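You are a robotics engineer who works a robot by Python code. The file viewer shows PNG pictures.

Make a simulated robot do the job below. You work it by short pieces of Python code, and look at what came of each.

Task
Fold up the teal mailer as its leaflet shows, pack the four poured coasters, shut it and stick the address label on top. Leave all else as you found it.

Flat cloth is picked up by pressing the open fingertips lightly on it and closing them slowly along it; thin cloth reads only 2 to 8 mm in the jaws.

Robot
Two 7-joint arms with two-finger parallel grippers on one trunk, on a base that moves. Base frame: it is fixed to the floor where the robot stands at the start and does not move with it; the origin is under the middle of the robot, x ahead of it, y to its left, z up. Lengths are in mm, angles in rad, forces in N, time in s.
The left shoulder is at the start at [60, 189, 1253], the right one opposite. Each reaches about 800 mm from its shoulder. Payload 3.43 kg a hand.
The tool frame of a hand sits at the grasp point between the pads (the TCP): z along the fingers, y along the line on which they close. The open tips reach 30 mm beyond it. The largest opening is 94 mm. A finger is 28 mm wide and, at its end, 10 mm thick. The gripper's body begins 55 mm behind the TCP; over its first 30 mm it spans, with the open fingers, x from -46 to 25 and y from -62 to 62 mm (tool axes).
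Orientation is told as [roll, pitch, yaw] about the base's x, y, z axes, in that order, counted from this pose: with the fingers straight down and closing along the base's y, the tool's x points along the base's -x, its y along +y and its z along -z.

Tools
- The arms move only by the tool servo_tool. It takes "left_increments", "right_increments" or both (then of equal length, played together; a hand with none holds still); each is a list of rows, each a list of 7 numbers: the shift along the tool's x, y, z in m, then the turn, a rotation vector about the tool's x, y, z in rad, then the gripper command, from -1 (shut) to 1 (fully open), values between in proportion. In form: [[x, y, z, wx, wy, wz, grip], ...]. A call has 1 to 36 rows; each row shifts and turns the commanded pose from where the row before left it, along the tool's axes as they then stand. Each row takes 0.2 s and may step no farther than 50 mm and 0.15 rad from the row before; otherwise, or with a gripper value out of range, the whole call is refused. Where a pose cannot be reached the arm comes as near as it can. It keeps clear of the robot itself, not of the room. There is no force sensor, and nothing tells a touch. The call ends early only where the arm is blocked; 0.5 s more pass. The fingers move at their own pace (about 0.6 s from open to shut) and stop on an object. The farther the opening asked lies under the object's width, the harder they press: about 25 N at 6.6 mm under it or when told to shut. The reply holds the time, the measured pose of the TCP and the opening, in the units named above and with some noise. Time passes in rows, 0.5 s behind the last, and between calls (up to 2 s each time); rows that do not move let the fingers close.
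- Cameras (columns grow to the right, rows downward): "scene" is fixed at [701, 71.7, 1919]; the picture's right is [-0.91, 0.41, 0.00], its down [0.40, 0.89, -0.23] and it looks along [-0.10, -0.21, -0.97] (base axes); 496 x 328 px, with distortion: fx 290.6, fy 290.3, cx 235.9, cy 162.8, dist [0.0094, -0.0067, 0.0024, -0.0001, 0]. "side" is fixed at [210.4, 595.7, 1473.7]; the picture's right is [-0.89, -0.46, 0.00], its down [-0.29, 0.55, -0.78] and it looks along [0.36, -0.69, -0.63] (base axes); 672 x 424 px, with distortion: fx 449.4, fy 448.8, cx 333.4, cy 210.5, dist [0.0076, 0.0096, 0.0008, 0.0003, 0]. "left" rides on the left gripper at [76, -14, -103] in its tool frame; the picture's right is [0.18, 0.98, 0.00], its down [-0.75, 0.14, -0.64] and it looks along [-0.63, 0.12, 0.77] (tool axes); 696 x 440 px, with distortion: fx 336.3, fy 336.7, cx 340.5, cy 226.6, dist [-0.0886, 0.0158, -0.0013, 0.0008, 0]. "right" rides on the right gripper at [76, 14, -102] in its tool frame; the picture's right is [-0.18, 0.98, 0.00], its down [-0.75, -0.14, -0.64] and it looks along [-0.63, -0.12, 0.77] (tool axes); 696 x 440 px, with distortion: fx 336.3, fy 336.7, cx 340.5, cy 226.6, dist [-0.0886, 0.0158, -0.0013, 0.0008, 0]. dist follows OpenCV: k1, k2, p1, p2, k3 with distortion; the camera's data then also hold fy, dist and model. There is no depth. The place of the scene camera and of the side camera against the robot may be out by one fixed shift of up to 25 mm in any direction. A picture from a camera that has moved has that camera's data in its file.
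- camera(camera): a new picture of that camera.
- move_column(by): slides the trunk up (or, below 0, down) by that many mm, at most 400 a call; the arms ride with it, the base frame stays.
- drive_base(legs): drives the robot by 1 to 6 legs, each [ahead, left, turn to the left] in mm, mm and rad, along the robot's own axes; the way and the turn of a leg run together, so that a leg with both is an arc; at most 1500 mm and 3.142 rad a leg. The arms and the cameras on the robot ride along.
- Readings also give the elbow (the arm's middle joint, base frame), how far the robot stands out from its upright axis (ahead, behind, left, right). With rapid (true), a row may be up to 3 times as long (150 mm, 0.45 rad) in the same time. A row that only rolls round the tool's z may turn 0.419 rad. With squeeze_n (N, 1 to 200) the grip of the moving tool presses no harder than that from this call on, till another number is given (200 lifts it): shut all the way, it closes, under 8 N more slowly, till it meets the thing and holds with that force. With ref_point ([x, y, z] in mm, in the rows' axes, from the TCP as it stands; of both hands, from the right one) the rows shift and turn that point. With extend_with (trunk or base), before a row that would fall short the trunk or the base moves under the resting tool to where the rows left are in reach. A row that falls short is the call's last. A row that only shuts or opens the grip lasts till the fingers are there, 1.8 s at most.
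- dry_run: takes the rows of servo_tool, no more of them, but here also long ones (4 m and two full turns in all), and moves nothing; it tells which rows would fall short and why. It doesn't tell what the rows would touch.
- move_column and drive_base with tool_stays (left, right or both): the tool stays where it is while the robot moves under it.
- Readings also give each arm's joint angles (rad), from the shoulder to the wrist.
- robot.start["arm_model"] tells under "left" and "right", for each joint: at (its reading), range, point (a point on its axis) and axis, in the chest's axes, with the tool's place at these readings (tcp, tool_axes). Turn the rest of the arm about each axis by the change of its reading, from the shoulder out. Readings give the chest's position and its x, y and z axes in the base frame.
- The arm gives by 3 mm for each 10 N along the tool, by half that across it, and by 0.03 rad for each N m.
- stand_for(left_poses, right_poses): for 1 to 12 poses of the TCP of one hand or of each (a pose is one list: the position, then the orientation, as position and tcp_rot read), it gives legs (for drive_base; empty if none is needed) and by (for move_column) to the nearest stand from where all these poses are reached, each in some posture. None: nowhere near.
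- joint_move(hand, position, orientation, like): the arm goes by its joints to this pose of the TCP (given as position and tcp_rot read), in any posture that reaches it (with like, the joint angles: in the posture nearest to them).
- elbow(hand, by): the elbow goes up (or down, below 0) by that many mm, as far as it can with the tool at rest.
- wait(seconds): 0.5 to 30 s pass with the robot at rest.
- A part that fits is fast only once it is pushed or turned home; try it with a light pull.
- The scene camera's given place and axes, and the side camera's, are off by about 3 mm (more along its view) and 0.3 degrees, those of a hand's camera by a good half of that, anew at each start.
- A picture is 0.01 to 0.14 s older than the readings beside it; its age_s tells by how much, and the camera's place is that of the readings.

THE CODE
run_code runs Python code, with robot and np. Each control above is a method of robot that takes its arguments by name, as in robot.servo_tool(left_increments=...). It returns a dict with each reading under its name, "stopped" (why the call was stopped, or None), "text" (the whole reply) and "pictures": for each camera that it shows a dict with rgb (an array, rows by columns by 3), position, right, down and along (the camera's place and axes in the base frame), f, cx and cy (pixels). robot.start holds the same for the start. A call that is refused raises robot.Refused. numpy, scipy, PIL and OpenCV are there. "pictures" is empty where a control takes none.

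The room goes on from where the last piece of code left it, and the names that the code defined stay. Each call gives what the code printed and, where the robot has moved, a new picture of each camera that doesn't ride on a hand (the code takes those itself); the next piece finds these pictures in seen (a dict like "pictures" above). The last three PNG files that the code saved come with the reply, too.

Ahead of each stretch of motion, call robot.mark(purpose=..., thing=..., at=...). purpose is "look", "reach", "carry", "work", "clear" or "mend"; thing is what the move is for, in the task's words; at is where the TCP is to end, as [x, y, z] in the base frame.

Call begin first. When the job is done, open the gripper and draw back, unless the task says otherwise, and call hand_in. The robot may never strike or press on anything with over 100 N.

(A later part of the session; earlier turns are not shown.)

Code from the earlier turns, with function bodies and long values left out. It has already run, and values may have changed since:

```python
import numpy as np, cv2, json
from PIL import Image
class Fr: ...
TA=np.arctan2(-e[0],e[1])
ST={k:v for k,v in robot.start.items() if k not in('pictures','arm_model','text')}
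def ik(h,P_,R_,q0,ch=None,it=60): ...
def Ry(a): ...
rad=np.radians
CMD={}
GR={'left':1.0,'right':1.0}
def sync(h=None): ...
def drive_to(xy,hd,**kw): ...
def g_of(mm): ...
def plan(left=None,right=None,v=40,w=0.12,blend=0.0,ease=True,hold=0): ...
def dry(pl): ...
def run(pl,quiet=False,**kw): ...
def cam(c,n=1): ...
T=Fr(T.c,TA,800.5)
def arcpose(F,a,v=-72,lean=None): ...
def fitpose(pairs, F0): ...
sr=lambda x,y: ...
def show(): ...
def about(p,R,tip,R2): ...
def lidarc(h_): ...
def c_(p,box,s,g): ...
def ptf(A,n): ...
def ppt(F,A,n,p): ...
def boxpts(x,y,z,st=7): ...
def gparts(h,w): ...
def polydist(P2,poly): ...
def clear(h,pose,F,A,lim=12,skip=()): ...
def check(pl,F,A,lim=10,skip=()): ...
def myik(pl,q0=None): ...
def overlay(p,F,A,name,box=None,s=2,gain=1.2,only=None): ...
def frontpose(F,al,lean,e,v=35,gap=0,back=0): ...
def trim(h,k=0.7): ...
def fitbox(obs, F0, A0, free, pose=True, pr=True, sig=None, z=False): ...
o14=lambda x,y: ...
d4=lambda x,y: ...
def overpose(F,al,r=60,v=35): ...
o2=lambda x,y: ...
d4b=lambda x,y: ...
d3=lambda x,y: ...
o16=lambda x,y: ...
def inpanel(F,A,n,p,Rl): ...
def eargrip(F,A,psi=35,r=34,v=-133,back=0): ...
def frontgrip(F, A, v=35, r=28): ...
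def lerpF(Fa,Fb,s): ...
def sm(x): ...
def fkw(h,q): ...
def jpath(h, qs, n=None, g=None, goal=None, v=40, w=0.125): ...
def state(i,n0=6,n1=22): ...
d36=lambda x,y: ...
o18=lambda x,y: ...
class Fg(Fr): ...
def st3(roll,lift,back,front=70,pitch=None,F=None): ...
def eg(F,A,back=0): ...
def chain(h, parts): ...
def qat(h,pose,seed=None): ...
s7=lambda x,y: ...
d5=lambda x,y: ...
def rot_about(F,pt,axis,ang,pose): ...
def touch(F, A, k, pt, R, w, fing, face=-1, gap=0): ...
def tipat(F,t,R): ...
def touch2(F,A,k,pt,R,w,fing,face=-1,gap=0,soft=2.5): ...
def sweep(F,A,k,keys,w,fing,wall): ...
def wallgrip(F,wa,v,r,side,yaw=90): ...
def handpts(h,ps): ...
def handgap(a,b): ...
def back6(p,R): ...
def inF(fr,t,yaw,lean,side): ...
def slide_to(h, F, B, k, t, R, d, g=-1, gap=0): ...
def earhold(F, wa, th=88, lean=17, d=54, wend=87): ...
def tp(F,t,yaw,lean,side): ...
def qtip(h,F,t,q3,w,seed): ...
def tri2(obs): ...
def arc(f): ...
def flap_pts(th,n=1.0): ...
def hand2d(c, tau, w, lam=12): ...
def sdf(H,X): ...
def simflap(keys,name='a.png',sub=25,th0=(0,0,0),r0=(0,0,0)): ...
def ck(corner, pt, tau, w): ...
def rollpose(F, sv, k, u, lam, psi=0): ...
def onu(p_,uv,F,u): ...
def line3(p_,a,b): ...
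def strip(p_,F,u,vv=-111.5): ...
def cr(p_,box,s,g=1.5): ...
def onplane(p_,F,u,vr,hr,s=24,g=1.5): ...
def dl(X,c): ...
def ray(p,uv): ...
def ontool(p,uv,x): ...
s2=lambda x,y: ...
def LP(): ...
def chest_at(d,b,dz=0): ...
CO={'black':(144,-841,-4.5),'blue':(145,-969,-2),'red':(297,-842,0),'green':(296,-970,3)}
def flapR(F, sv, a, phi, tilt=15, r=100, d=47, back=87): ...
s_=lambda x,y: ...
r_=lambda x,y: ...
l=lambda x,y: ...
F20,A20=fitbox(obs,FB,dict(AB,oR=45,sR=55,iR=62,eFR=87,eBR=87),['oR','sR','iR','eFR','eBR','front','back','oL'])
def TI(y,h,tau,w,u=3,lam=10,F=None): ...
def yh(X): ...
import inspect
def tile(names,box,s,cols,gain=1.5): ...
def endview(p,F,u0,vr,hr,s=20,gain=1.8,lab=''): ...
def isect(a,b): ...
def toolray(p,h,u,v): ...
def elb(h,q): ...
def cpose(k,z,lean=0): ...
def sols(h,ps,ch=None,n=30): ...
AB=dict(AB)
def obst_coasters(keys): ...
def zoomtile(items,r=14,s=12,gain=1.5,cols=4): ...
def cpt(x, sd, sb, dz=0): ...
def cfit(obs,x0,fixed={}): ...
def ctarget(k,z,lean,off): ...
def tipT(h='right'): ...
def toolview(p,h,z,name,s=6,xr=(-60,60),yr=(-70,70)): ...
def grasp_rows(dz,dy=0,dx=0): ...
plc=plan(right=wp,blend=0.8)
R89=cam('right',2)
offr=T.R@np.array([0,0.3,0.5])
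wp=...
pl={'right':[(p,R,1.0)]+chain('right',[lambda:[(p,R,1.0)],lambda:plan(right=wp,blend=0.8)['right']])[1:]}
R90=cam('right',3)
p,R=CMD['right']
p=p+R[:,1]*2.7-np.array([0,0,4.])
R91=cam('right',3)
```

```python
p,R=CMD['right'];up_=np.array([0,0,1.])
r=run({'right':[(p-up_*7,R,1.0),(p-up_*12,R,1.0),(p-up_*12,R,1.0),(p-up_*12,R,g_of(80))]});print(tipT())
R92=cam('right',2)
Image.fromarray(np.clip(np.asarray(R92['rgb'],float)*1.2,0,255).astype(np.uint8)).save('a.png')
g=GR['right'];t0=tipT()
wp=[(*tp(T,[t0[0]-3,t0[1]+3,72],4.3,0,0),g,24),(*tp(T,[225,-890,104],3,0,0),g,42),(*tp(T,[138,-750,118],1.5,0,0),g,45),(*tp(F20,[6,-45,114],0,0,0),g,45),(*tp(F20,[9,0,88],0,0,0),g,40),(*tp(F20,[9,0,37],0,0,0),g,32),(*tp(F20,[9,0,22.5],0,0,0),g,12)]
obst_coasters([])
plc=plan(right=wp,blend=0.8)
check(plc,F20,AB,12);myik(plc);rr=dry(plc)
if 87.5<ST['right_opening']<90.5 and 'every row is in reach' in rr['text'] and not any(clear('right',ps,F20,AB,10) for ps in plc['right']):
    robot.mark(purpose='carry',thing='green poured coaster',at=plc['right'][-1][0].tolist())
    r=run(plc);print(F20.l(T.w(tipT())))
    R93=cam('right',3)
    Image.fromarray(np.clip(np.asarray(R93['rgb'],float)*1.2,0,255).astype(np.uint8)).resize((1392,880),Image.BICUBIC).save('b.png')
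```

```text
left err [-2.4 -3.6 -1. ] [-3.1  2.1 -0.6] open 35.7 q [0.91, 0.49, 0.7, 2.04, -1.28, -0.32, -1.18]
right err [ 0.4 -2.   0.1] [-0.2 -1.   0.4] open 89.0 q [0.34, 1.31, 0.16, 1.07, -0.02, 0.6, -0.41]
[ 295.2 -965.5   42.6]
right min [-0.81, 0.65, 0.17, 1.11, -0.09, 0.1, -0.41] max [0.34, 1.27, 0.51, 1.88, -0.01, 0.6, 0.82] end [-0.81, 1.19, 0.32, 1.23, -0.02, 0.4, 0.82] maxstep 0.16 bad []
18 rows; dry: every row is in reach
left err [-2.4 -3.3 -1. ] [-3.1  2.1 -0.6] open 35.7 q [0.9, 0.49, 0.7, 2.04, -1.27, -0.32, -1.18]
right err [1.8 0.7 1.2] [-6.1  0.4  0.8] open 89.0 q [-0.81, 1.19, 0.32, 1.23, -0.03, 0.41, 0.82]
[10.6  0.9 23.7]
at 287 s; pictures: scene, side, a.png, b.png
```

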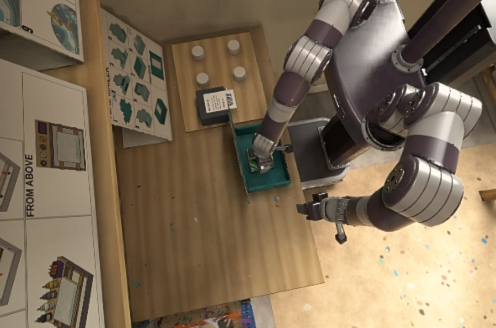

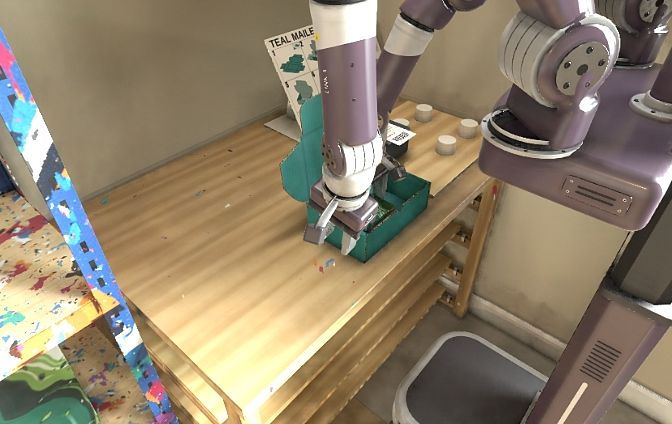

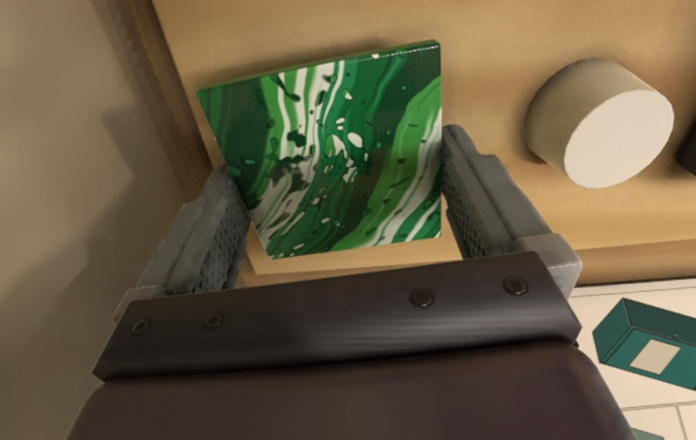

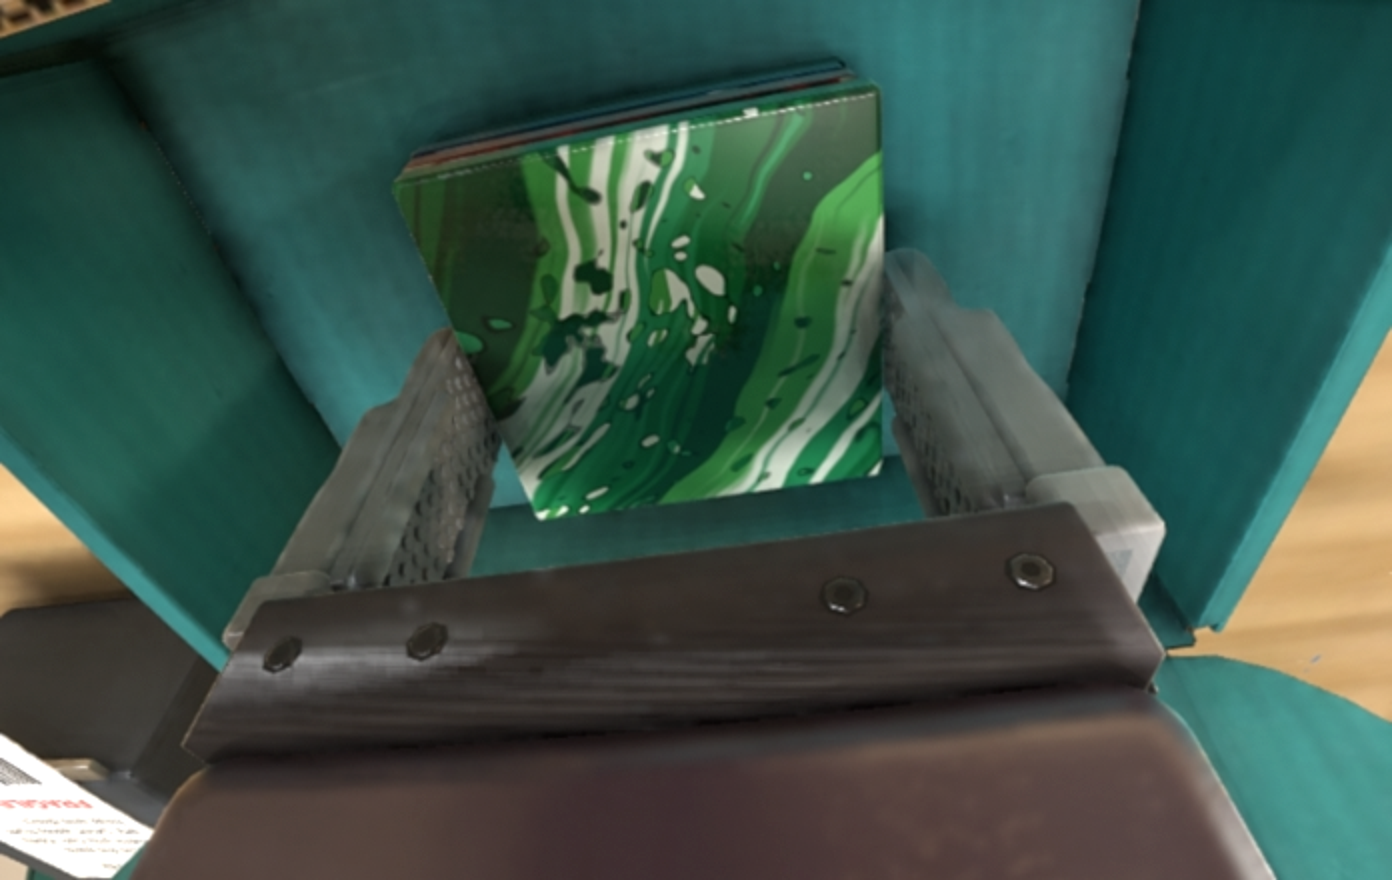

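```python
FP=[(0,95),(15,95),(30,94),(45,93),(60,91),(72,89),(82,86),(91,80),(95,72),(95,64),(95,56),(95,48),(95,40)]
def track(h,poses,q0,ch):
    q=np.array(q0,float);qs=[];bad=[]
    for i,ps in enumerate(poses):
        q,e,a=ik(h,ps[0],ps[1],q,ch,120);qs.append(q)
        if e>1 or a>.01: bad.append(i)
    return np.array(qs),bad
for tilt in (20,28):
  for stand in [(-330,-475,60),(-330,-475,140),(-290,-475,60),(-290,-475,140),(-260,-475,140)]:
    ch=chest_at(*stand)
    qs,bad=track('left',[flapR(F20,1,a_,ph,tilt,103,47) for a_,ph in FP],[0.1,1.2,0.2,1.2,-2.5,-.7,1.1],ch)
    print(tilt,stand,'bad',bad);print('    J5',qs[:,4].round(1).tolist());print('    J6',qs[:,5].round(2).tolist());print('    q0',qs[0].round(2).tolist(),'qe',qs[-1].round(2).tolist())
```

```text
20 (-330, -475, 60) bad [8, 9, 10, 11, 12]
    J5 [-2.7, -2.6, -2.4, -2.1, -1.7, -1.4, -1.2, -2.3, -2.6, -2.5, -2.4, -2.4, -2.4]
    J6 [-0.86, -0.67, -0.47, -0.3, -0.17, -0.08, 0.02, 0.18, 0.45, 0.65, 0.84, 0.93, 0.93]
    q0 [0.12, 1.19, 0.11, 1.15, -2.69, -0.86, 1.15] qe [-0.54, 0.91, 1.63, 0.46, -2.37, 0.93, 2.97]
20 (-330, -475, 140) bad [8, 9, 10, 11, 12]
    J5 [-2.7, -2.5, -2.3, -1.9, -1.4, -1.1, -1.8, -2.6, -2.6, -2.5, -2.4, -2.4, -2.4]
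    J6 [-0.83, -0.62, -0.42, -0.27, -0.17, -0.08, 0.02, 0.26, 0.49, 0.67, 0.84, 0.93, 0.93]
    q0 [0.12, 1.43, 0.1, 0.96, -2.68, -0.83, 1.13] qe [-0.53, 1.29, 1.63, 0.06, -2.41, 0.93, 2.97]
20 (-290, -475, 60) bad [8, 9, 10, 11, 12]
    J5 [-2.6, -2.5, -2.2, -1.8, -1.4, -1.1, -2.5, -2.6, -2.5, -2.4, -2.3, -2.2, -2.2]
    J6 [-0.74, -0.57, -0.39, -0.26, -0.17, -0.08, 0.05, 0.28, 0.52, 0.7, 0.87, 0.93, 0.93]
    q0 [0.13, 1.05, 0.22, 1.33, -2.63, -0.74, 1.05] qe [-0.67, 0.8, 1.63, 0.64, -2.22, 0.93, 2.97]
20 (-290, -475, 140) bad []
    J5 [-2.6, -2.4, -2.1, -1.6, -1.1, -0.8, 0.2, 0.4, 0.4, 0.4, 0.5, 0.6, 0.6]
    J6 [-0.68, -0.51, -0.35, -0.25, -0.18, -0.1, -0.16, -0.38, -0.66, -0.9, -1.1, -1.26, -1.39]
    q0 [0.13, 1.28, 0.22, 1.17, -2.59, -0.68, 1.0] qe [-0.64, 1.43, 1.48, 0.44, 0.65, -1.39, 0.21]
20 (-260, -475, 140) bad []
    J5 [-2.5, -2.3, -1.9, -1.4, -1.0, -0.5, 0.1, 0.4, 0.4, 0.5, 0.5, 0.7, 0.8]
    J6 [-0.6, -0.45, -0.32, -0.26, -0.2, -0.15, -0.26, -0.48, -0.75, -0.98, -1.17, -1.31, -1.42]
    q0 [0.14, 1.19, 0.29, 1.29, -2.52, -0.6, 0.9] qe [-0.8, 1.45, 1.48, 0.5, 0.79, -1.42, 0.29]
28 (-330, -475, 60) bad []
    J5 [-2.6, -2.4, -2.1, -1.6, -1.1, -0.6, 0.1, 0.4, 0.5, 0.4, 0.5, 0.5, 0.6]
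    J6 [-0.95, -0.73, -0.52, -0.37, -0.28, -0.21, -0.17, -0.41, -0.7, -0.97, -1.2, -1.37, -1.52]
    q0 [0.18, 1.23, 0.12, 1.1, -2.56, -0.95, 1.02] qe [-0.54, 1.13, 1.57, 0.63, 0.58, -1.52, 0.17]
28 (-330, -475, 140) bad []
    J5 [-2.5, -2.3, -2.0, -1.5, -0.9, -0.4, 0.1, 0.4, 0.4, 0.4, 0.5, 0.5, 0.6]
    J6 [-0.93, -0.69, -0.49, -0.37, -0.31, -0.28, -0.31, -0.5, -0.74, -0.96, -1.15, -1.3, -1.43]
    q0 [0.18, 1.49, 0.1, 0.89, -2.55, -0.93, 1.0] qe [-0.54, 1.63, 1.35, 0.24, 0.58, -1.43, 0.11]
28 (-290, -475, 60) bad []
    J5 [-2.5, -2.3, -1.9, -1.4, -0.9, -0.4, 0.1, 0.4, 0.5, 0.5, 0.6, 0.6, 0.7]
    J6 [-0.83, -0.64, -0.47, -0.38, -0.33, -0.3, -0.34, -0.54, -0.82, -1.08, -1.3, -1.46, -1.58]
    q0 [0.19, 1.09, 0.22, 1.29, -2.49, -0.83, 0.9] qe [-0.7, 1.15, 1.58, 0.71, 0.73, -1.58, 0.27]
28 (-290, -475, 140) bad []
    J5 [-2.5, -2.2, -1.8, -1.2, -0.7, -0.3, 0.1, 0.3, 0.4, 0.5, 0.6, 0.7, 0.7]
    J6 [-0.8, -0.6, -0.45, -0.39, -0.39, -0.41, -0.49, -0.67, -0.89, -1.09, -1.26, -1.39, -1.5]
    q0 [0.19, 1.33, 0.22, 1.11, -2.46, -0.8, 0.85] qe [-0.7, 1.63, 1.36, 0.34, 0.73, -1.5, 0.2]
28 (-260, -475, 140) bad []
    J5 [-2.4, -2.1, -1.6, -1.1, -0.6, -0.2, 0.1, 0.3, 0.5, 0.5, 0.7, 0.8, 0.9]
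    J6 [-0.71, -0.55, -0.45, -0.42, -0.45, -0.51, -0.6, -0.77, -0.98, -1.16, -1.31, -1.43, -1.52]
    q0 [0.2, 1.23, 0.29, 1.23, -2.39, -0.71, 0.74] qe [-0.88, 1.64, 1.36, 0.4, 0.9, -1.52, 0.28]
at 287 s; pictures: none, as the robot has not moved
```

```python
def lidA(phi,a=93,th=0,back=89.5):
    A=dict(AB);A.update(back=back,lid=180-back-phi,dL=a,dR=a,tuck=th,front=89);return A
def tuckpt(phi,th,d,back=89.5):
    # outer face of the tuck (box frame u,h)
    A=lidA(phi,93,th,back);X=F20.l(ppt(F20,A,'tuck',[297.3+d,0,-1.9]));return X[[0,2]]
def lidpt(phi,r,back=89.5):
    A=lidA(phi,93,0,back);X=F20.l(ppt(F20,A,'lid',[149+r,0,-1.9]));return X[[0,2]]
def Bpose(F,pt,lam,w,which,v=-25):
    # which: 'lo' inner edge of the lower tip at pt, 'loo' its outer edge, 'up' inner edge of the upper tip
    yv=np.array([np.cos(rad(lam)),np.sin(rad(lam))]);c=np.array(pt)+yv*{'lo':w/2,'loo':w/2+10,'up':-w/2}[which]
    return (*tp(F,[c[0],v,c[1]],90,lam,0),g_of(w))
print(tuckpt(36,0,45),tuckpt(36,107,42),lidpt(36,148),lidpt(0,120),[ (ph,tuckpt(ph,107,66.5).round(1)) for ph in (28,26,24,22,20)])
Bs=[Bpose(F20,tuckpt(36,0,40),30,50,'loo'),Bpose(F20,tuckpt(36,50,42),30,50,'loo'),Bpose(F20,tuckpt(36,107,42),30,50,'lo'),Bpose(F20,tuckpt(21,107,42),45,50,'lo'),Bpose(F20,lidpt(0,120),30,66,'up')]
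Ls=[tp(T,[120,-705,90],90,82,0),tp(T,[200,-705,82],90,82,0),tp(T,[190,-705,130],90,75,0),tp(F20,[-40,-25,130],90,75,0),tp(F20,[-40,-25,85],90,75,0)]
for stand in [(-310,-475,0),(-330,-475,0),(-310,-475,80),(-340,-475,80)]:
    ch=chest_at(*stand);print(stand)
    FP2=FP[:-1]+[(95,42),(95,36)]
    qs,bad=track('right',[flapR(F20,-1,a_,ph,30,105,41,89.5) for a_,ph in FP2],[-0.2,1.2,0.2,1.2,2.5,-.8,-1.0],ch)
    print('  flap bad',bad,'J5',qs[:,4].round(1).tolist(),'J6',qs[:,5].round(2).tolist(),'qe',qs[-1].round(2).tolist())
    qs,bad=track('right',Bs,[-0.6,0.8,0.5,2,0.5,-.8,1.5],ch);print('  B bad',bad,qs.round(2).tolist())
    qs,bad=track('right',Ls,qs[-1],ch);print('  L bad',bad,qs.round(2).tolist())
```

```text
[-78.3 187.9] [-58.5 120.8] [-41.7 161.2] [-43.1  74.6] [(28, array([-68.6,  77.4])), (26, array([-68.6,  72.3])), (24, array([-68.5,  67.2])), (22, array([-68.3,  62.2])), (20, array([-67.8,  57.1]))]
(-310, -475, 0)
  flap bad [6, 7, 8, 9, 10, 11, 12, 13] J5 [0.7, 0.8, 1.1, 1.6, 2.2, 2.8, 2.8, 2.8, 2.8, 2.8, 2.8, 2.8, 2.8, 2.8] J6 [0.93, 0.72, 0.52, 0.38, 0.3, 0.25, 0.35, 0.59, 0.81, 0.93, 0.93, 0.93, 0.93, 0.93] qe [0.01, 0.38, 1.63, 1.05, 2.83, 0.93, -2.97]
  B bad [] [[-0.68, 0.65, 0.1, 2.33, 0.74, -0.48, -1.65], [-0.7, 0.73, 0.17, 2.29, 0.64, -0.57, -1.5], [-0.67, 0.85, 0.19, 2.18, 0.58, -0.59, -1.48], [-0.82, 1.04, 0.33, 2.12, 0.63, -1.05, -1.28], [-0.75, 1.07, 0.29, 2.07, 0.51, -0.76, -1.29]]
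  L bad [] [[0.21, 1.32, 0.93, 1.46, -0.22, -1.98, -1.69], [0.13, 1.34, 0.77, 1.35, -0.13, -1.75, -1.61], [0.13, 1.05, 0.82, 1.63, -0.13, -1.66, -1.62], [-1.0, 1.04, 0.84, 1.65, 0.94, -1.53, -1.25], [-1.0, 1.21, 0.82, 1.49, 0.94, -1.52, -1.26]]
(-330, -475, 0)
  flap bad [0, 6, 7, 8, 9, 10, 11, 12, 13] J5 [0.6, 0.8, 1.1, 1.5, 2.2, 2.8, 2.8, 2.8, 2.8, 2.8, 2.8, 2.8, 2.8, 2.8] J6 [0.93, 0.76, 0.54, 0.38, 0.3, 0.27, 0.33, 0.57, 0.79, 0.93, 0.93, 0.93, 0.93, 0.93] qe [0.0, 0.49, 1.63, 0.9, 2.83, 0.93, -2.97]
  B bad [] [[-0.64, 0.68, 0.08, 2.29, 0.76, -0.44, -1.71], [-0.66, 0.75, 0.14, 2.25, 0.65, -0.53, -1.56], [-0.63, 0.87, 0.16, 2.14, 0.58, -0.55, -1.53], [-0.76, 1.04, 0.31, 2.09, 0.61, -1.01, -1.34], [-0.7, 1.08, 0.26, 2.04, 0.51, -0.72, -1.35]]
  L bad [] [[0.18, 1.4, 0.72, 1.57, -0.19, -1.97, -1.67], [0.12, 1.42, 0.57, 1.45, -0.12, -1.73, -1.61], [0.12, 1.15, 0.61, 1.72, -0.12, -1.65, -1.61], [-0.93, 1.14, 0.65, 1.75, 0.87, -1.56, -1.26], [-0.93, 1.3, 0.63, 1.6, 0.87, -1.55, -1.27]]
(-310, -475, 80)
  flap bad [6, 7, 8, 9, 10, 11, 12, 13] J5 [0.7, 0.8, 1.1, 1.5, 1.9, 2.7, 2.8, 2.8, 2.8, 2.8, 2.8, 2.8, 2.8, 2.8] J6 [0.93, 0.72, 0.53, 0.38, 0.25, 0.19, 0.32, 0.57, 0.87, 0.93, 0.93, 0.93, 0.93, 0.93] qe [0.0, 1.26, 1.63, 0.06, 2.83, 0.93, -2.97]
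  B bad [] [[-0.68, 0.86, 0.24, 2.16, 0.56, -0.62, -1.44], [-0.7, 0.96, 0.28, 2.1, 0.53, -0.69, -1.37], [-0.67, 1.08, 0.28, 1.97, 0.5, -0.68, -1.39], [-0.82, 1.28, 0.38, 1.86, 0.62, -1.07, -1.26], [-0.75, 1.31, 0.33, 1.81, 0.5, -0.78, -1.27]]
  L bad [] [[0.21, 1.79, 0.49, 1.4, -0.22, -1.96, -1.69], [0.13, 1.8, 0.36, 1.28, -0.13, -1.73, -1.61], [0.13, 1.52, 0.44, 1.59, -0.13, -1.71, -1.62], [-1.0, 1.51, 0.46, 1.61, 0.94, -1.56, -1.21], [-1.0, 1.67, 0.42, 1.44, 0.94, -1.53, -1.25]]
(-340, -475, 80)
  flap bad [0, 6, 7, 8, 9, 10, 11, 12, 13] J5 [0.6, 0.8, 1.2, 1.8, 2.5, 2.8, 2.8, 2.8, 2.8, 2.8, 2.8, 2.8, 2.8, 2.8] J6 [0.93, 0.71, 0.5, 0.39, 0.4, 0.27, 0.32, 0.56, 0.77, 0.93, 0.93, 0.93, 0.93, 0.93] qe [0.0, 1.23, 1.63, 0.06, 2.83, 0.93, -2.97]
  B bad [] [[-0.62, 0.89, 0.2, 2.09, 0.57, -0.56, -1.53], [-0.64, 0.98, 0.24, 2.04, 0.53, -0.62, -1.45], [-0.61, 1.1, 0.24, 1.91, 0.51, -0.62, -1.47], [-0.74, 1.29, 0.34, 1.82, 0.58, -1.03, -1.34], [-0.68, 1.32, 0.29, 1.77, 0.49, -0.72, -1.35]]
  L bad [] [[0.17, 1.78, 0.44, 1.38, -0.18, -1.88, -1.65], [0.12, 1.81, 0.3, 1.23, -0.12, -1.63, -1.59], [0.12, 1.52, 0.39, 1.54, -0.11, -1.62, -1.61], [-0.89, 1.51, 0.43, 1.58, 0.84, -1.56, -1.28], [-0.89, 1.68, 0.38, 1.41, 0.84, -1.53, -1.31]]
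at 287 s; pictures: none, as the robot has not moved
```

```python
for stand in [(-310,-475,0),(-330,-475,0),(-310,-475,60)]:
  for tilt in (30,34):
    ch=chest_at(*stand);print(stand,tilt)
    qs,bad=track('right',[flapR(F20,-1,a_,ph,tilt,105,41,89.5) for a_,ph in FP2],[0.2,1.2,0.2,1.2,-2.5,-.8,1.0],ch)
    print('  flap bad',bad,'J5',qs[:,4].round(1).tolist(),'J6',qs[:,5].round(2).tolist(),'q0',qs[0].round(2).tolist(),'qe',qs[-1].round(2).tolist())
for tilt in (30,):
  for a_,ph in FP2:
    ps=(*flapR(F20,-1,a_,ph,tilt,105,41,89.5),g_of(2.4));print(a_,ph,clear('right',ps,F20,lidA(ph,a_),14,skip=('dR',)))
```

```text
(-310, -475, 0) 30
  flap bad [] J5 [-2.5, -2.3, -2.0, -1.6, -1.0, -0.5, 0.3, 0.6, 0.6, 0.6, 0.6, 0.7, 0.7, 0.8] J6 [-0.94, -0.73, -0.53, -0.38, -0.27, -0.16, -0.22, -0.46, -0.7, -0.96, -1.21, -1.42, -1.54, -1.64] q0 [0.13, 1.0, 0.17, 1.3, -2.5, -0.94, 1.0] qe [-0.75, 0.95, 1.6, 0.83, 0.79, -1.64, 0.24]
(-310, -475, 0) 34
  flap bad [] J5 [-2.4, -2.2, -1.9, -1.4, -0.8, -0.3, 0.2, 0.5, 0.6, 0.6, 0.7, 0.7, 0.8, 0.8] J6 [-0.98, -0.77, -0.57, -0.44, -0.37, -0.34, -0.41, -0.62, -0.86, -1.09, -1.31, -1.49, -1.6, -1.7] q0 [0.15, 1.03, 0.17, 1.28, -2.44, -0.98, 0.94] qe [-0.77, 1.04, 1.58, 0.76, 0.81, -1.7, 0.24]
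(-330, -475, 0) 30
  flap bad [] J5 [-2.5, -2.4, -2.1, -1.7, -1.1, -0.7, 0.4, 0.6, 0.6, 0.6, 0.6, 0.6, 0.7, 0.7] J6 [-1.0, -0.77, -0.55, -0.38, -0.26, -0.14, -0.15, -0.4, -0.64, -0.91, -1.17, -1.38, -1.5, -1.61] q0 [0.12, 1.08, 0.12, 1.2, -2.52, -1.0, 1.05] qe [-0.67, 0.94, 1.6, 0.79, 0.71, -1.61, 0.19]
(-330, -475, 0) 34
  flap bad [] J5 [-2.5, -2.3, -2.0, -1.5, -0.9, -0.4, 0.2, 0.5, 0.6, 0.6, 0.6, 0.7, 0.7, 0.7] J6 [-1.04, -0.81, -0.59, -0.44, -0.35, -0.29, -0.34, -0.56, -0.8, -1.03, -1.26, -1.46, -1.57, -1.67] q0 [0.15, 1.1, 0.12, 1.18, -2.46, -1.04, 1.0] qe [-0.68, 1.03, 1.58, 0.71, 0.73, -1.67, 0.19]
(-310, -475, 60) 30
  flap bad [] J5 [-2.5, -2.3, -1.9, -1.4, -0.8, -0.3, 0.2, 0.5, 0.6, 0.6, 0.6, 0.7, 0.7, 0.8] J6 [-0.88, -0.68, -0.5, -0.38, -0.33, -0.29, -0.35, -0.55, -0.78, -1.03, -1.24, -1.4, -1.51, -1.6] q0 [0.13, 1.15, 0.18, 1.21, -2.46, -0.88, 0.94] qe [-0.75, 1.29, 1.5, 0.54, 0.78, -1.6, 0.21]
(-310, -475, 60) 34
  flap bad [] J5 [-2.4, -2.2, -1.8, -1.3, -0.7, -0.2, 0.1, 0.4, 0.5, 0.6, 0.6, 0.7, 0.8, 0.8] J6 [-0.94, -0.72, -0.55, -0.46, -0.45, -0.48, -0.57, -0.75, -0.98, -1.19, -1.37, -1.51, -1.61, -1.69] q0 [0.15, 1.18, 0.19, 1.18, -2.41, -0.94, 0.89] qe [-0.77, 1.4, 1.36, 0.6, 0.81, -1.69, 0.23]
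0 95 {}
15 95 {}
30 94 {}
45 93 {}
60 91 {}
72 89 {}
82 86 {}
91 80 {}
95 72 {}
95 64 {}
95 56 {}
95 48 {}
95 42 {}
95 36 {'f-/oR': 12.4, 'f-/sR': 10.7, 'f-/iR': 12.0}
at 287 s; pictures: none, as the robot has not moved
```

```python
q_now=np.array(ST['right_joint angles']);p,R=CMD['right']
up1=tp(F20,[9,0,60],0,0,0)
q1=qat('right',up1)
q2=qtip('right',F20,np.array([2,-20,110]),0.3,[-0.12,0.27,0.82],q1)
q3=qtip('right',F20,np.array([-15,-90,160]),0.3,[-0.55,-0.05,0.8],q2)
q4=qtip('right',F20,np.array([-25,-170,185]),0.3,[-1.1,-0.42,0.75],q3)
PR=chain('right',[lambda:[(p,R,1.0)],lambda:jpath('right',[q_now,q1,q2,q3,q4],g=g_of(70),v=40)])
for ps in PR: print(np.round(F20.l(ps[0]+ps[1][:,2]*29.5)).tolist(),np.round(F20.R.T@ps[1][:,2],2),np.round(F20.R.T@ps[1][:,0],2),round((ps[2]+1)*47))
pl={'right':PR};check(pl,F20,AB,14);myik(pl);rr=dry(pl);print(min(handgap((*CMD['left'],GR['left']),ps) for ps in PR))
```

```text
rows needed 7.6
[9.0, -0.0, 22.0] [ 0.  0. -1.] [-1.  0.  0.] 94
[10.0, 1.0, 41.0] [-0.  0. -1.] [-1.  0.  0.] 94
[7.0, -5.0, 79.0] [ 0.  0. -1.] [-1. -0. -0.] 94
[1.0, -22.0, 111.0] [ 0.1  0.  -1. ] [-1.  -0.1 -0.1] 94
[-5.0, -48.0, 134.0] [ 0.1  0.1 -1. ] [-1.  -0.2 -0.1] 90
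[-10.0, -72.0, 151.0] [ 0.1  0.1 -1. ] [-0.9 -0.3 -0.2] 81
[-16.0, -93.0, 161.0] [ 0.1  0.2 -1. ] [-0.9 -0.4 -0.2] 73
[-20.0, -122.0, 170.0] [ 0.1  0.2 -1. ] [-0.9 -0.5 -0.2] 70
[-23.0, -155.0, 180.0] [ 0.1  0.3 -0.9] [-0.8 -0.5 -0.3] 70
[-25.0, -170.0, 185.0] [ 0.1  0.4 -0.9] [-0.8 -0.5 -0.3] 70
right min [-0.8, 0.59, 0.09, 1.24, -1.04, -0.44, 0.62] max [-0.22, 1.19, 0.48, 2.41, -0.0, 0.41, 0.81] end [-0.22, 0.68, 0.09, 2.41, -1.04, -0.44, 0.68] maxstep 0.29 bad []
10 rows; dry: every row is in reach
137.4
at 287 s; pictures: scene, side
```

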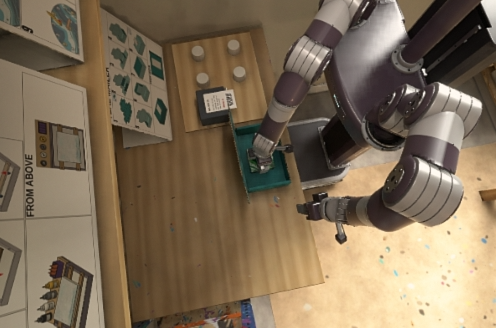

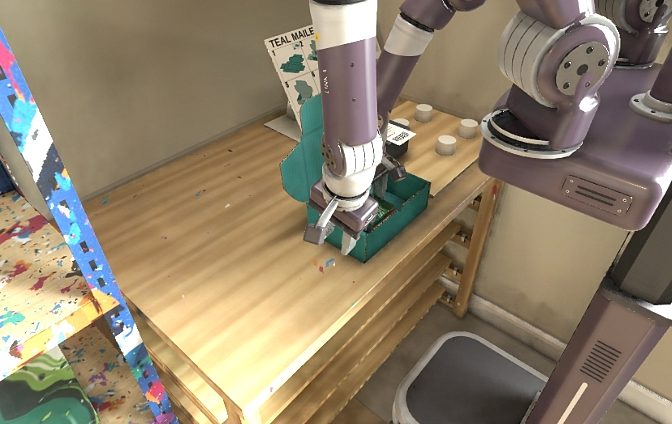

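```python
robot.mark(purpose='clear',thing='green poured coaster',at=PR[-1][0].tolist())
r=run(pl)
R94=cam('right',3)
Image.fromarray(np.clip(np.asarray(R94['rgb'],float)*1.2,0,255).astype(np.uint8)).resize((1392,880),Image.BICUBIC).save('a.png')
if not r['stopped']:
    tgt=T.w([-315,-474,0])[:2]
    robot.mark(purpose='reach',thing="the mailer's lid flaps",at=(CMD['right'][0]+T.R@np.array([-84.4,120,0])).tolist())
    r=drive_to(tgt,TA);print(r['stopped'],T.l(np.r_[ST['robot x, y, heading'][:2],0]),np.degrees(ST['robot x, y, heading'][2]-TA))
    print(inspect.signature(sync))
```

```text
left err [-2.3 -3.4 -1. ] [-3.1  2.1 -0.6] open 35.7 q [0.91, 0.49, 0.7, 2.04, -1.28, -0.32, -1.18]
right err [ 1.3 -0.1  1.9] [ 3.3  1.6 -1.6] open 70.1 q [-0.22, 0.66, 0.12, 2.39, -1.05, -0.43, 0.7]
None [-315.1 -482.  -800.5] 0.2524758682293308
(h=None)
at 293 s; pictures: scene, side, a.png
```

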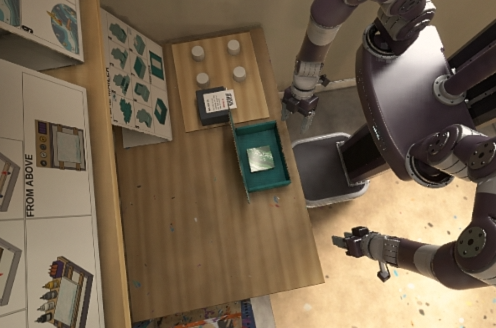

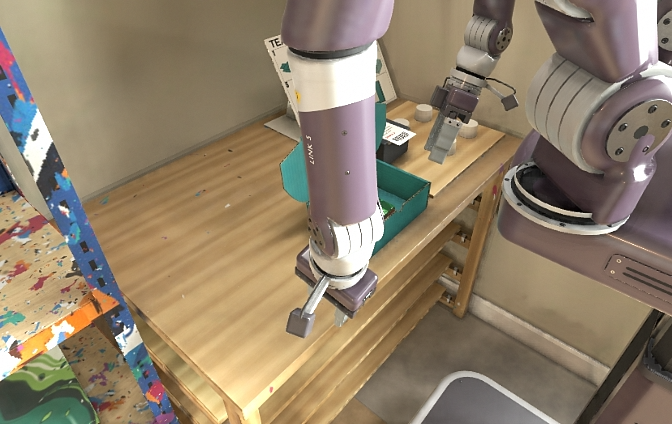

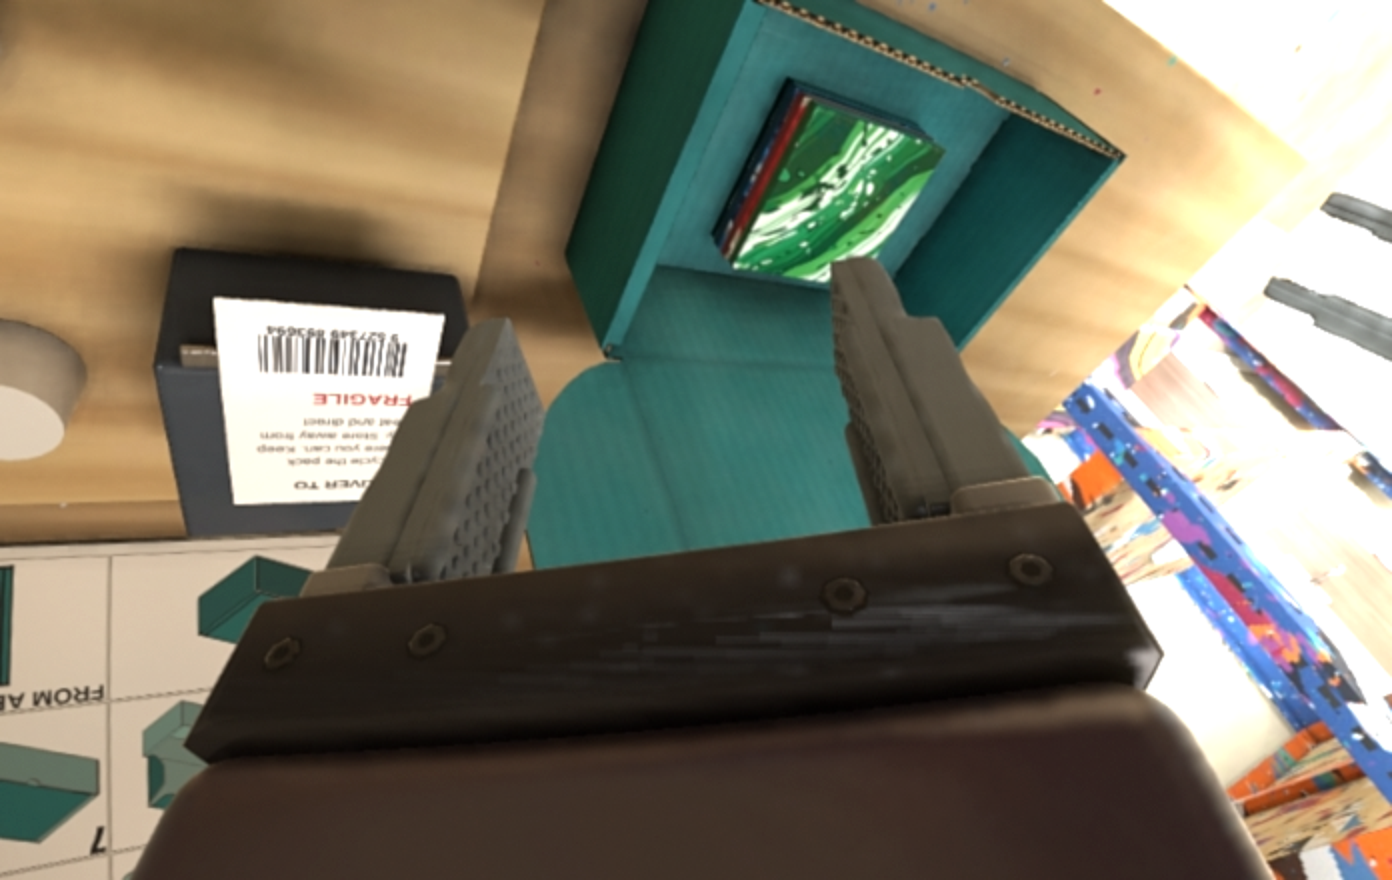

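```python
sync();show()
R95=cam('right',4);L95=cam('left',4);C95=cam('scene',4)
overlay(R95,F20,AB,'a.png',s=2,only=['floor','front','back','lid','dL','dR','oL','oR','sL','sR','iL','iR','tuck'])
overlay(L95,F20,AB,'b.png',s=2,only=['floor','front','back','lid','dL','dR','oL','oR','sL','sR','iL','iR','tuck'])
overlay(R94,F20,AB,'c.png',s=2,only=['floor','front','back','lid','dL','dR','oL','oR','sL','sR','iL','iR','tuck'])
```

```text
left pos [403.7 234.1 963.4] err [0. 0. 0.] [0. 0. 0.] open 35.7 q [0.904, 0.489, 0.696, 2.037, -1.278, -0.319, -1.176]
right pos [ 378.6 -169.4 1016.9] err [0. 0. 0.] [0. 0. 0.] open 70.1 q [-0.223, 0.661, 0.122, 2.389, -1.049, -0.431, 0.7]
chest [67.1, -45.7, 1262.0] [-0.001, -0.0088, 1.0] [-833.0, 157.0]
at 293 s; pictures: a.png, b.png, c.png
```

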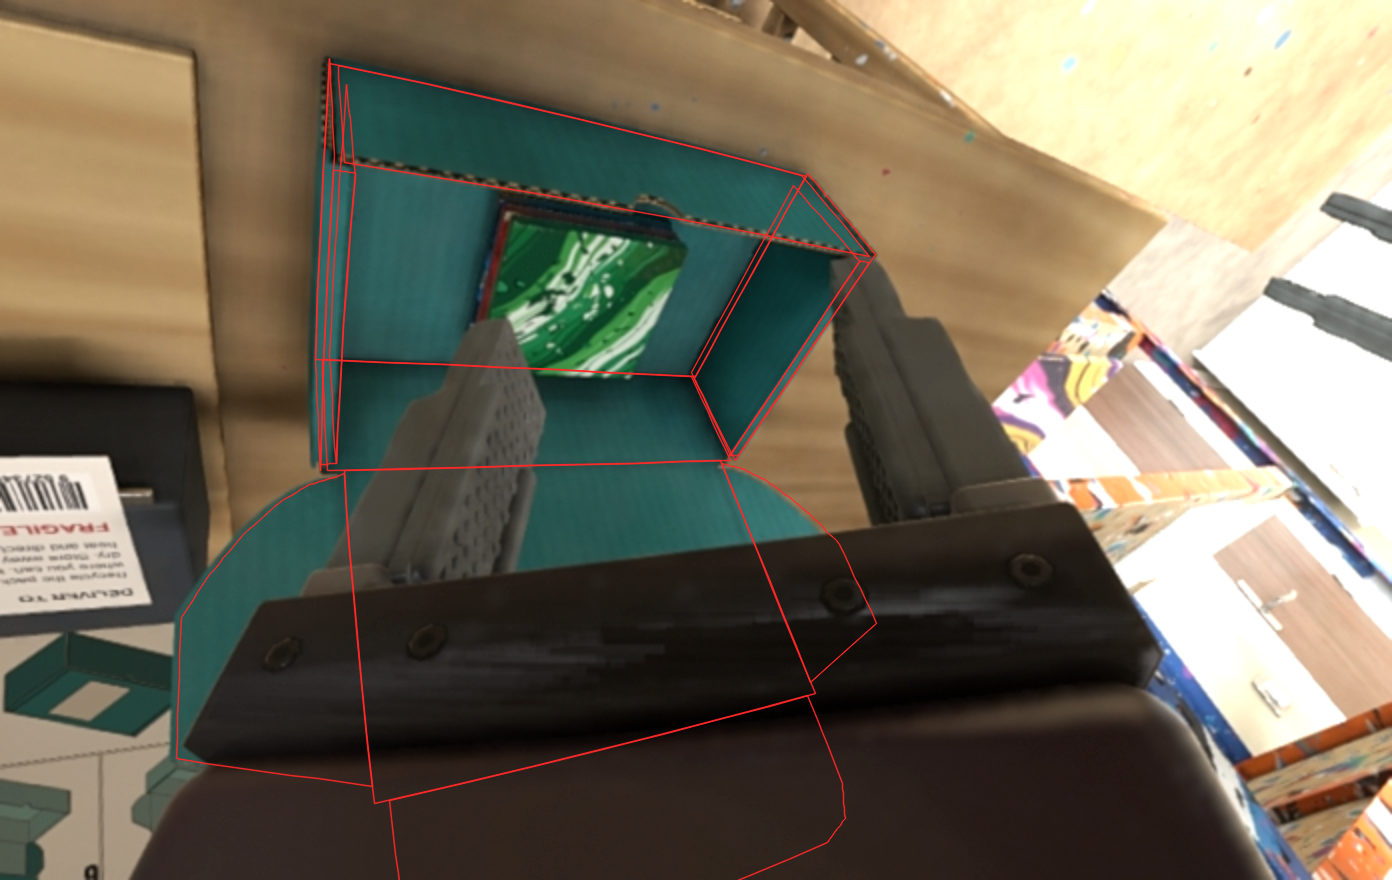

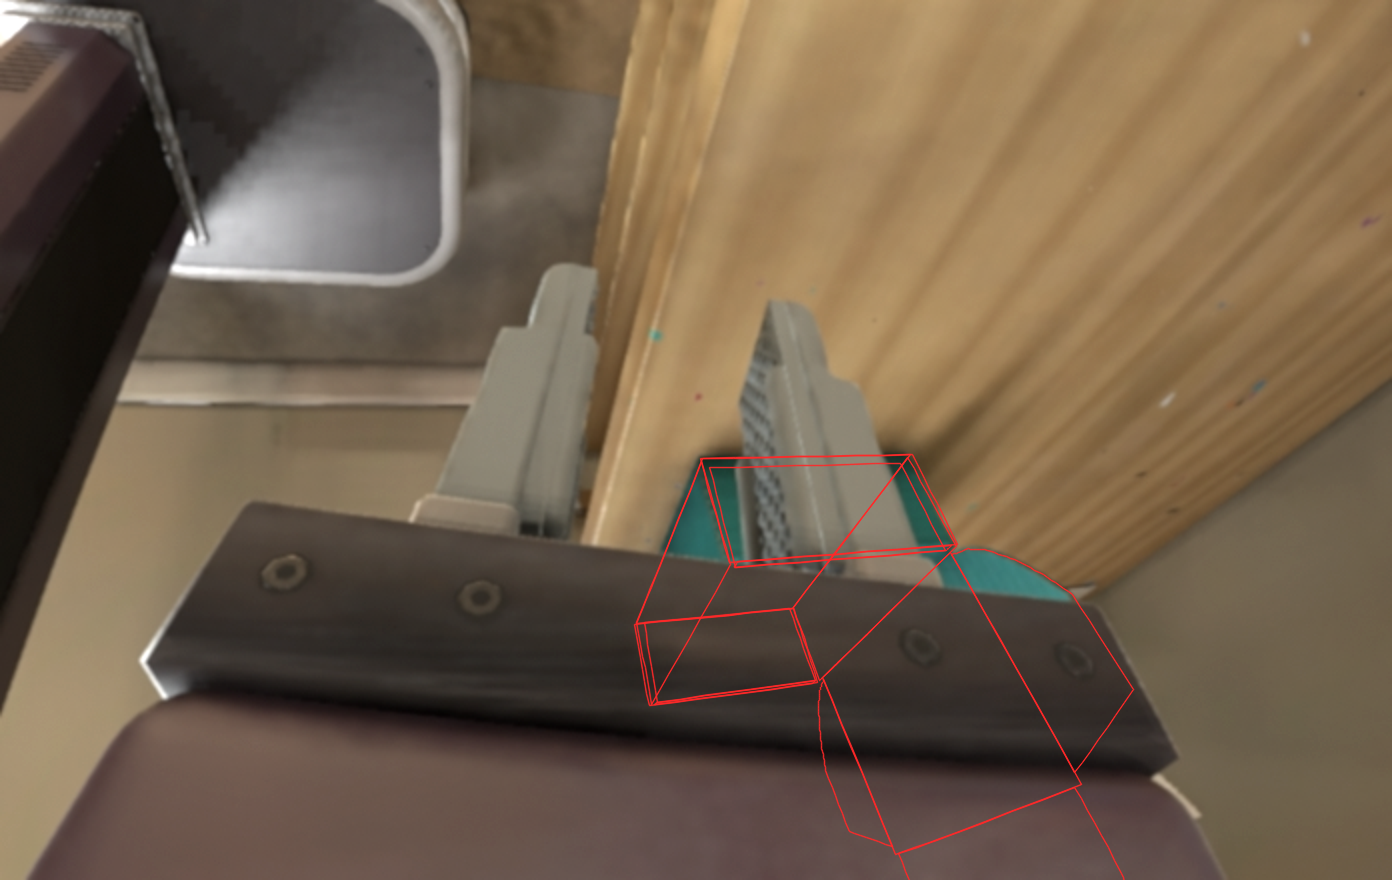

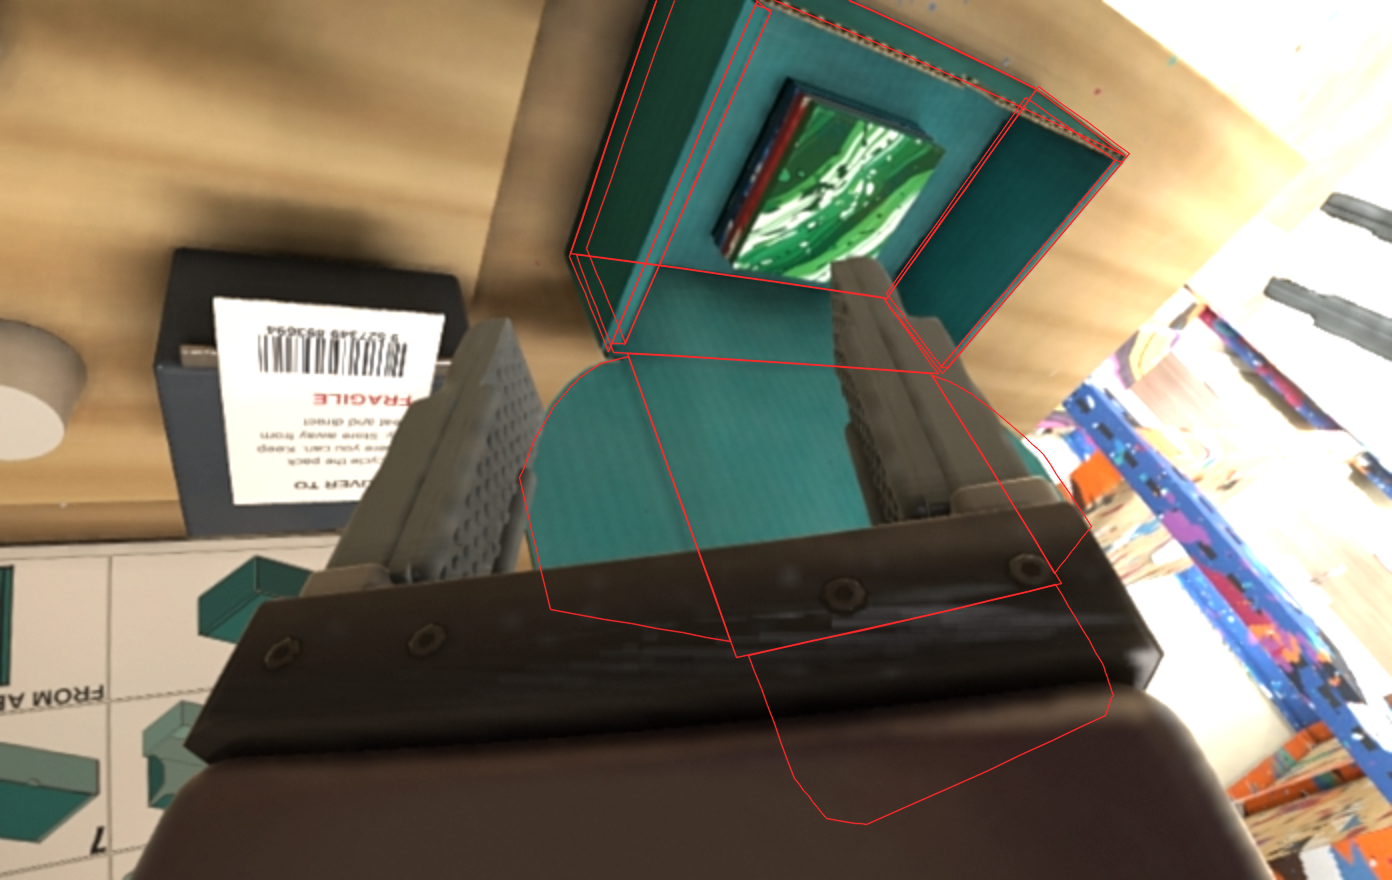

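```python
overlay(C95,F20,AB,'a.png',box=(200,85,320,215),s=8,only=['lid','dL','dR','tuck','front','sL','sR'])
F21=Fr(F20.w([0,-0.7,0])[:2],F20.th,F20.c[2])
PH0=180-AB['back']-AB['lid'];print(PH0)
TILT=34
def fl(sv,a_,ph,back=89,r_=107,d_=42): return flapR(F21,sv,a_,ph,TILT,r_,d_,back)
pl={}
for h,sv in(('left',1),('right',-1)):
    gp=fl(sv,0,PH0,88);pre=(gp[0]-gp[1][:,2]*42,gp[1])
    qn=np.array(ST[h+'_joint angles'])
    qg=qat(h,pre,np.array([0.15,1.0,0.2,1.3,-2.44,-0.98,0.94]));print(h,qn.round(2),qg.round(2),F21.l(pre[0]+pre[1][:,2]*29.5))
    mid=qtip(h,F21,np.array([-20,sv*(255 if sv>0 else 150),205]),(qn[2]+qg[2])/2,(qn[4:]+qg[4:])/2,(qn+qg)/2)
    pl[h]=jpath(h,[qn,mid,qg],n=11,g=g_of(40),goal=pre)
    for ps in pl[h]: print(np.round(F21.l(ps[0]+ps[1][:,2]*29.5)).tolist(),np.round(F20.R.T@ps[1][:,2],2),np.round(F20.R.T@ps[1][:,0],2))
check(pl,F21,AB,16);myik(pl);rr=dry(pl)
```

```text
94.73469760958453
left [ 0.9  0.5  0.7  2.  -1.3 -0.3 -1.2] [ 0.3  1.   0.1  1.2 -2.5 -1.1  0.9] [ 90.5 172.3 213.1]
rows needed 8.4
[-153.0, 327.0, 140.0] [ 0.3 -0.2 -0.9] [-0.   1.  -0.2]
[-121.0, 320.0, 153.0] [ 0.3 -0.2 -0.9] [-0.   1.  -0.2]
[-91.0, 308.0, 167.0] [ 0.4 -0.3 -0.9] [-0.   0.9 -0.3]
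[-62.0, 293.0, 180.0] [ 0.4 -0.4 -0.8] [-0.   0.9 -0.4]
[-37.0, 273.0, 194.0] [ 0.4 -0.4 -0.8] [ 0.   0.9 -0.5]
[-16.0, 250.0, 207.0] [ 0.3 -0.5 -0.8] [ 0.   0.8 -0.6]
[6.0, 228.0, 217.0] [ 0.3 -0.6 -0.8] [ 0.   0.8 -0.6]
[31.0, 210.0, 221.0] [ 0.2 -0.6 -0.8] [ 0.   0.8 -0.6]
[56.0, 194.0, 220.0] [ 0.1 -0.6 -0.8] [-0.   0.8 -0.6]
[80.0, 179.0, 216.0] [-0.  -0.6 -0.8] [-0.   0.8 -0.6]
[91.0, 172.0, 213.0] [-0.1 -0.6 -0.8] [-0.1  0.8 -0.6]
right [-0.2  0.7  0.1  2.4 -1.1 -0.4  0.7] [ 0.2  1.   0.1  1.3 -2.5 -1.1  1. ] [  90.5 -172.3  213.1]
rows needed 10.9
[-96.0, -70.0, 189.0] [ 0.1  0.4 -0.9] [-0.8 -0.4 -0.3]
[-70.0, -104.0, 194.0] [ 0.2  0.5 -0.8] [-0.8 -0.4 -0.4]
[-42.0, -136.0, 200.0] [ 0.2  0.6 -0.8] [-0.8 -0.3 -0.5]
[-24.0, -151.0, 205.0] [ 0.2  0.6 -0.8] [-0.7 -0.4 -0.5]
[-15.0, -149.0, 207.0] [ 0.1  0.7 -0.7] [-0.7 -0.5 -0.6]
[0.0, -152.0, 209.0] [ 0.1  0.7 -0.7] [-0.6 -0.6 -0.6]
[19.0, -157.0, 209.0] [ 0.1  0.7 -0.7] [-0.5 -0.6 -0.6]
[39.0, -164.0, 210.0] [ 0.   0.7 -0.7] [-0.3 -0.7 -0.6]
[59.0, -169.0, 210.0] [-0.   0.6 -0.8] [-0.2 -0.8 -0.6]
[80.0, -172.0, 212.0] [-0.1  0.6 -0.8] [-0.1 -0.8 -0.6]
[91.0, -172.0, 213.0] [-0.1  0.6 -0.8] [-0.1 -0.8 -0.6]
right 8 {'f-/dR': 13.5}
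left min [0.26, 0.51, -0.16, 1.41, -2.5, -1.08, -1.11] max [0.88, 1.15, 0.64, 2.1, -1.3, -0.35, 0.93] end [0.26, 1.15, -0.16, 1.41, -2.5, -1.08, 0.93] maxstep 0.25 bad []
right min [-0.12, 0.67, -0.24, 1.49, -2.49, -1.04, 0.73] max [0.3, 1.17, 0.1, 2.39, -1.15, -0.47, 0.96] end [0.2, 1.17, -0.24, 1.49, -2.49, -1.04, 0.96] maxstep 0.2 bad []
11 rows; dry: every row is in reach
at 293 s; pictures: scene, side, a.png
```

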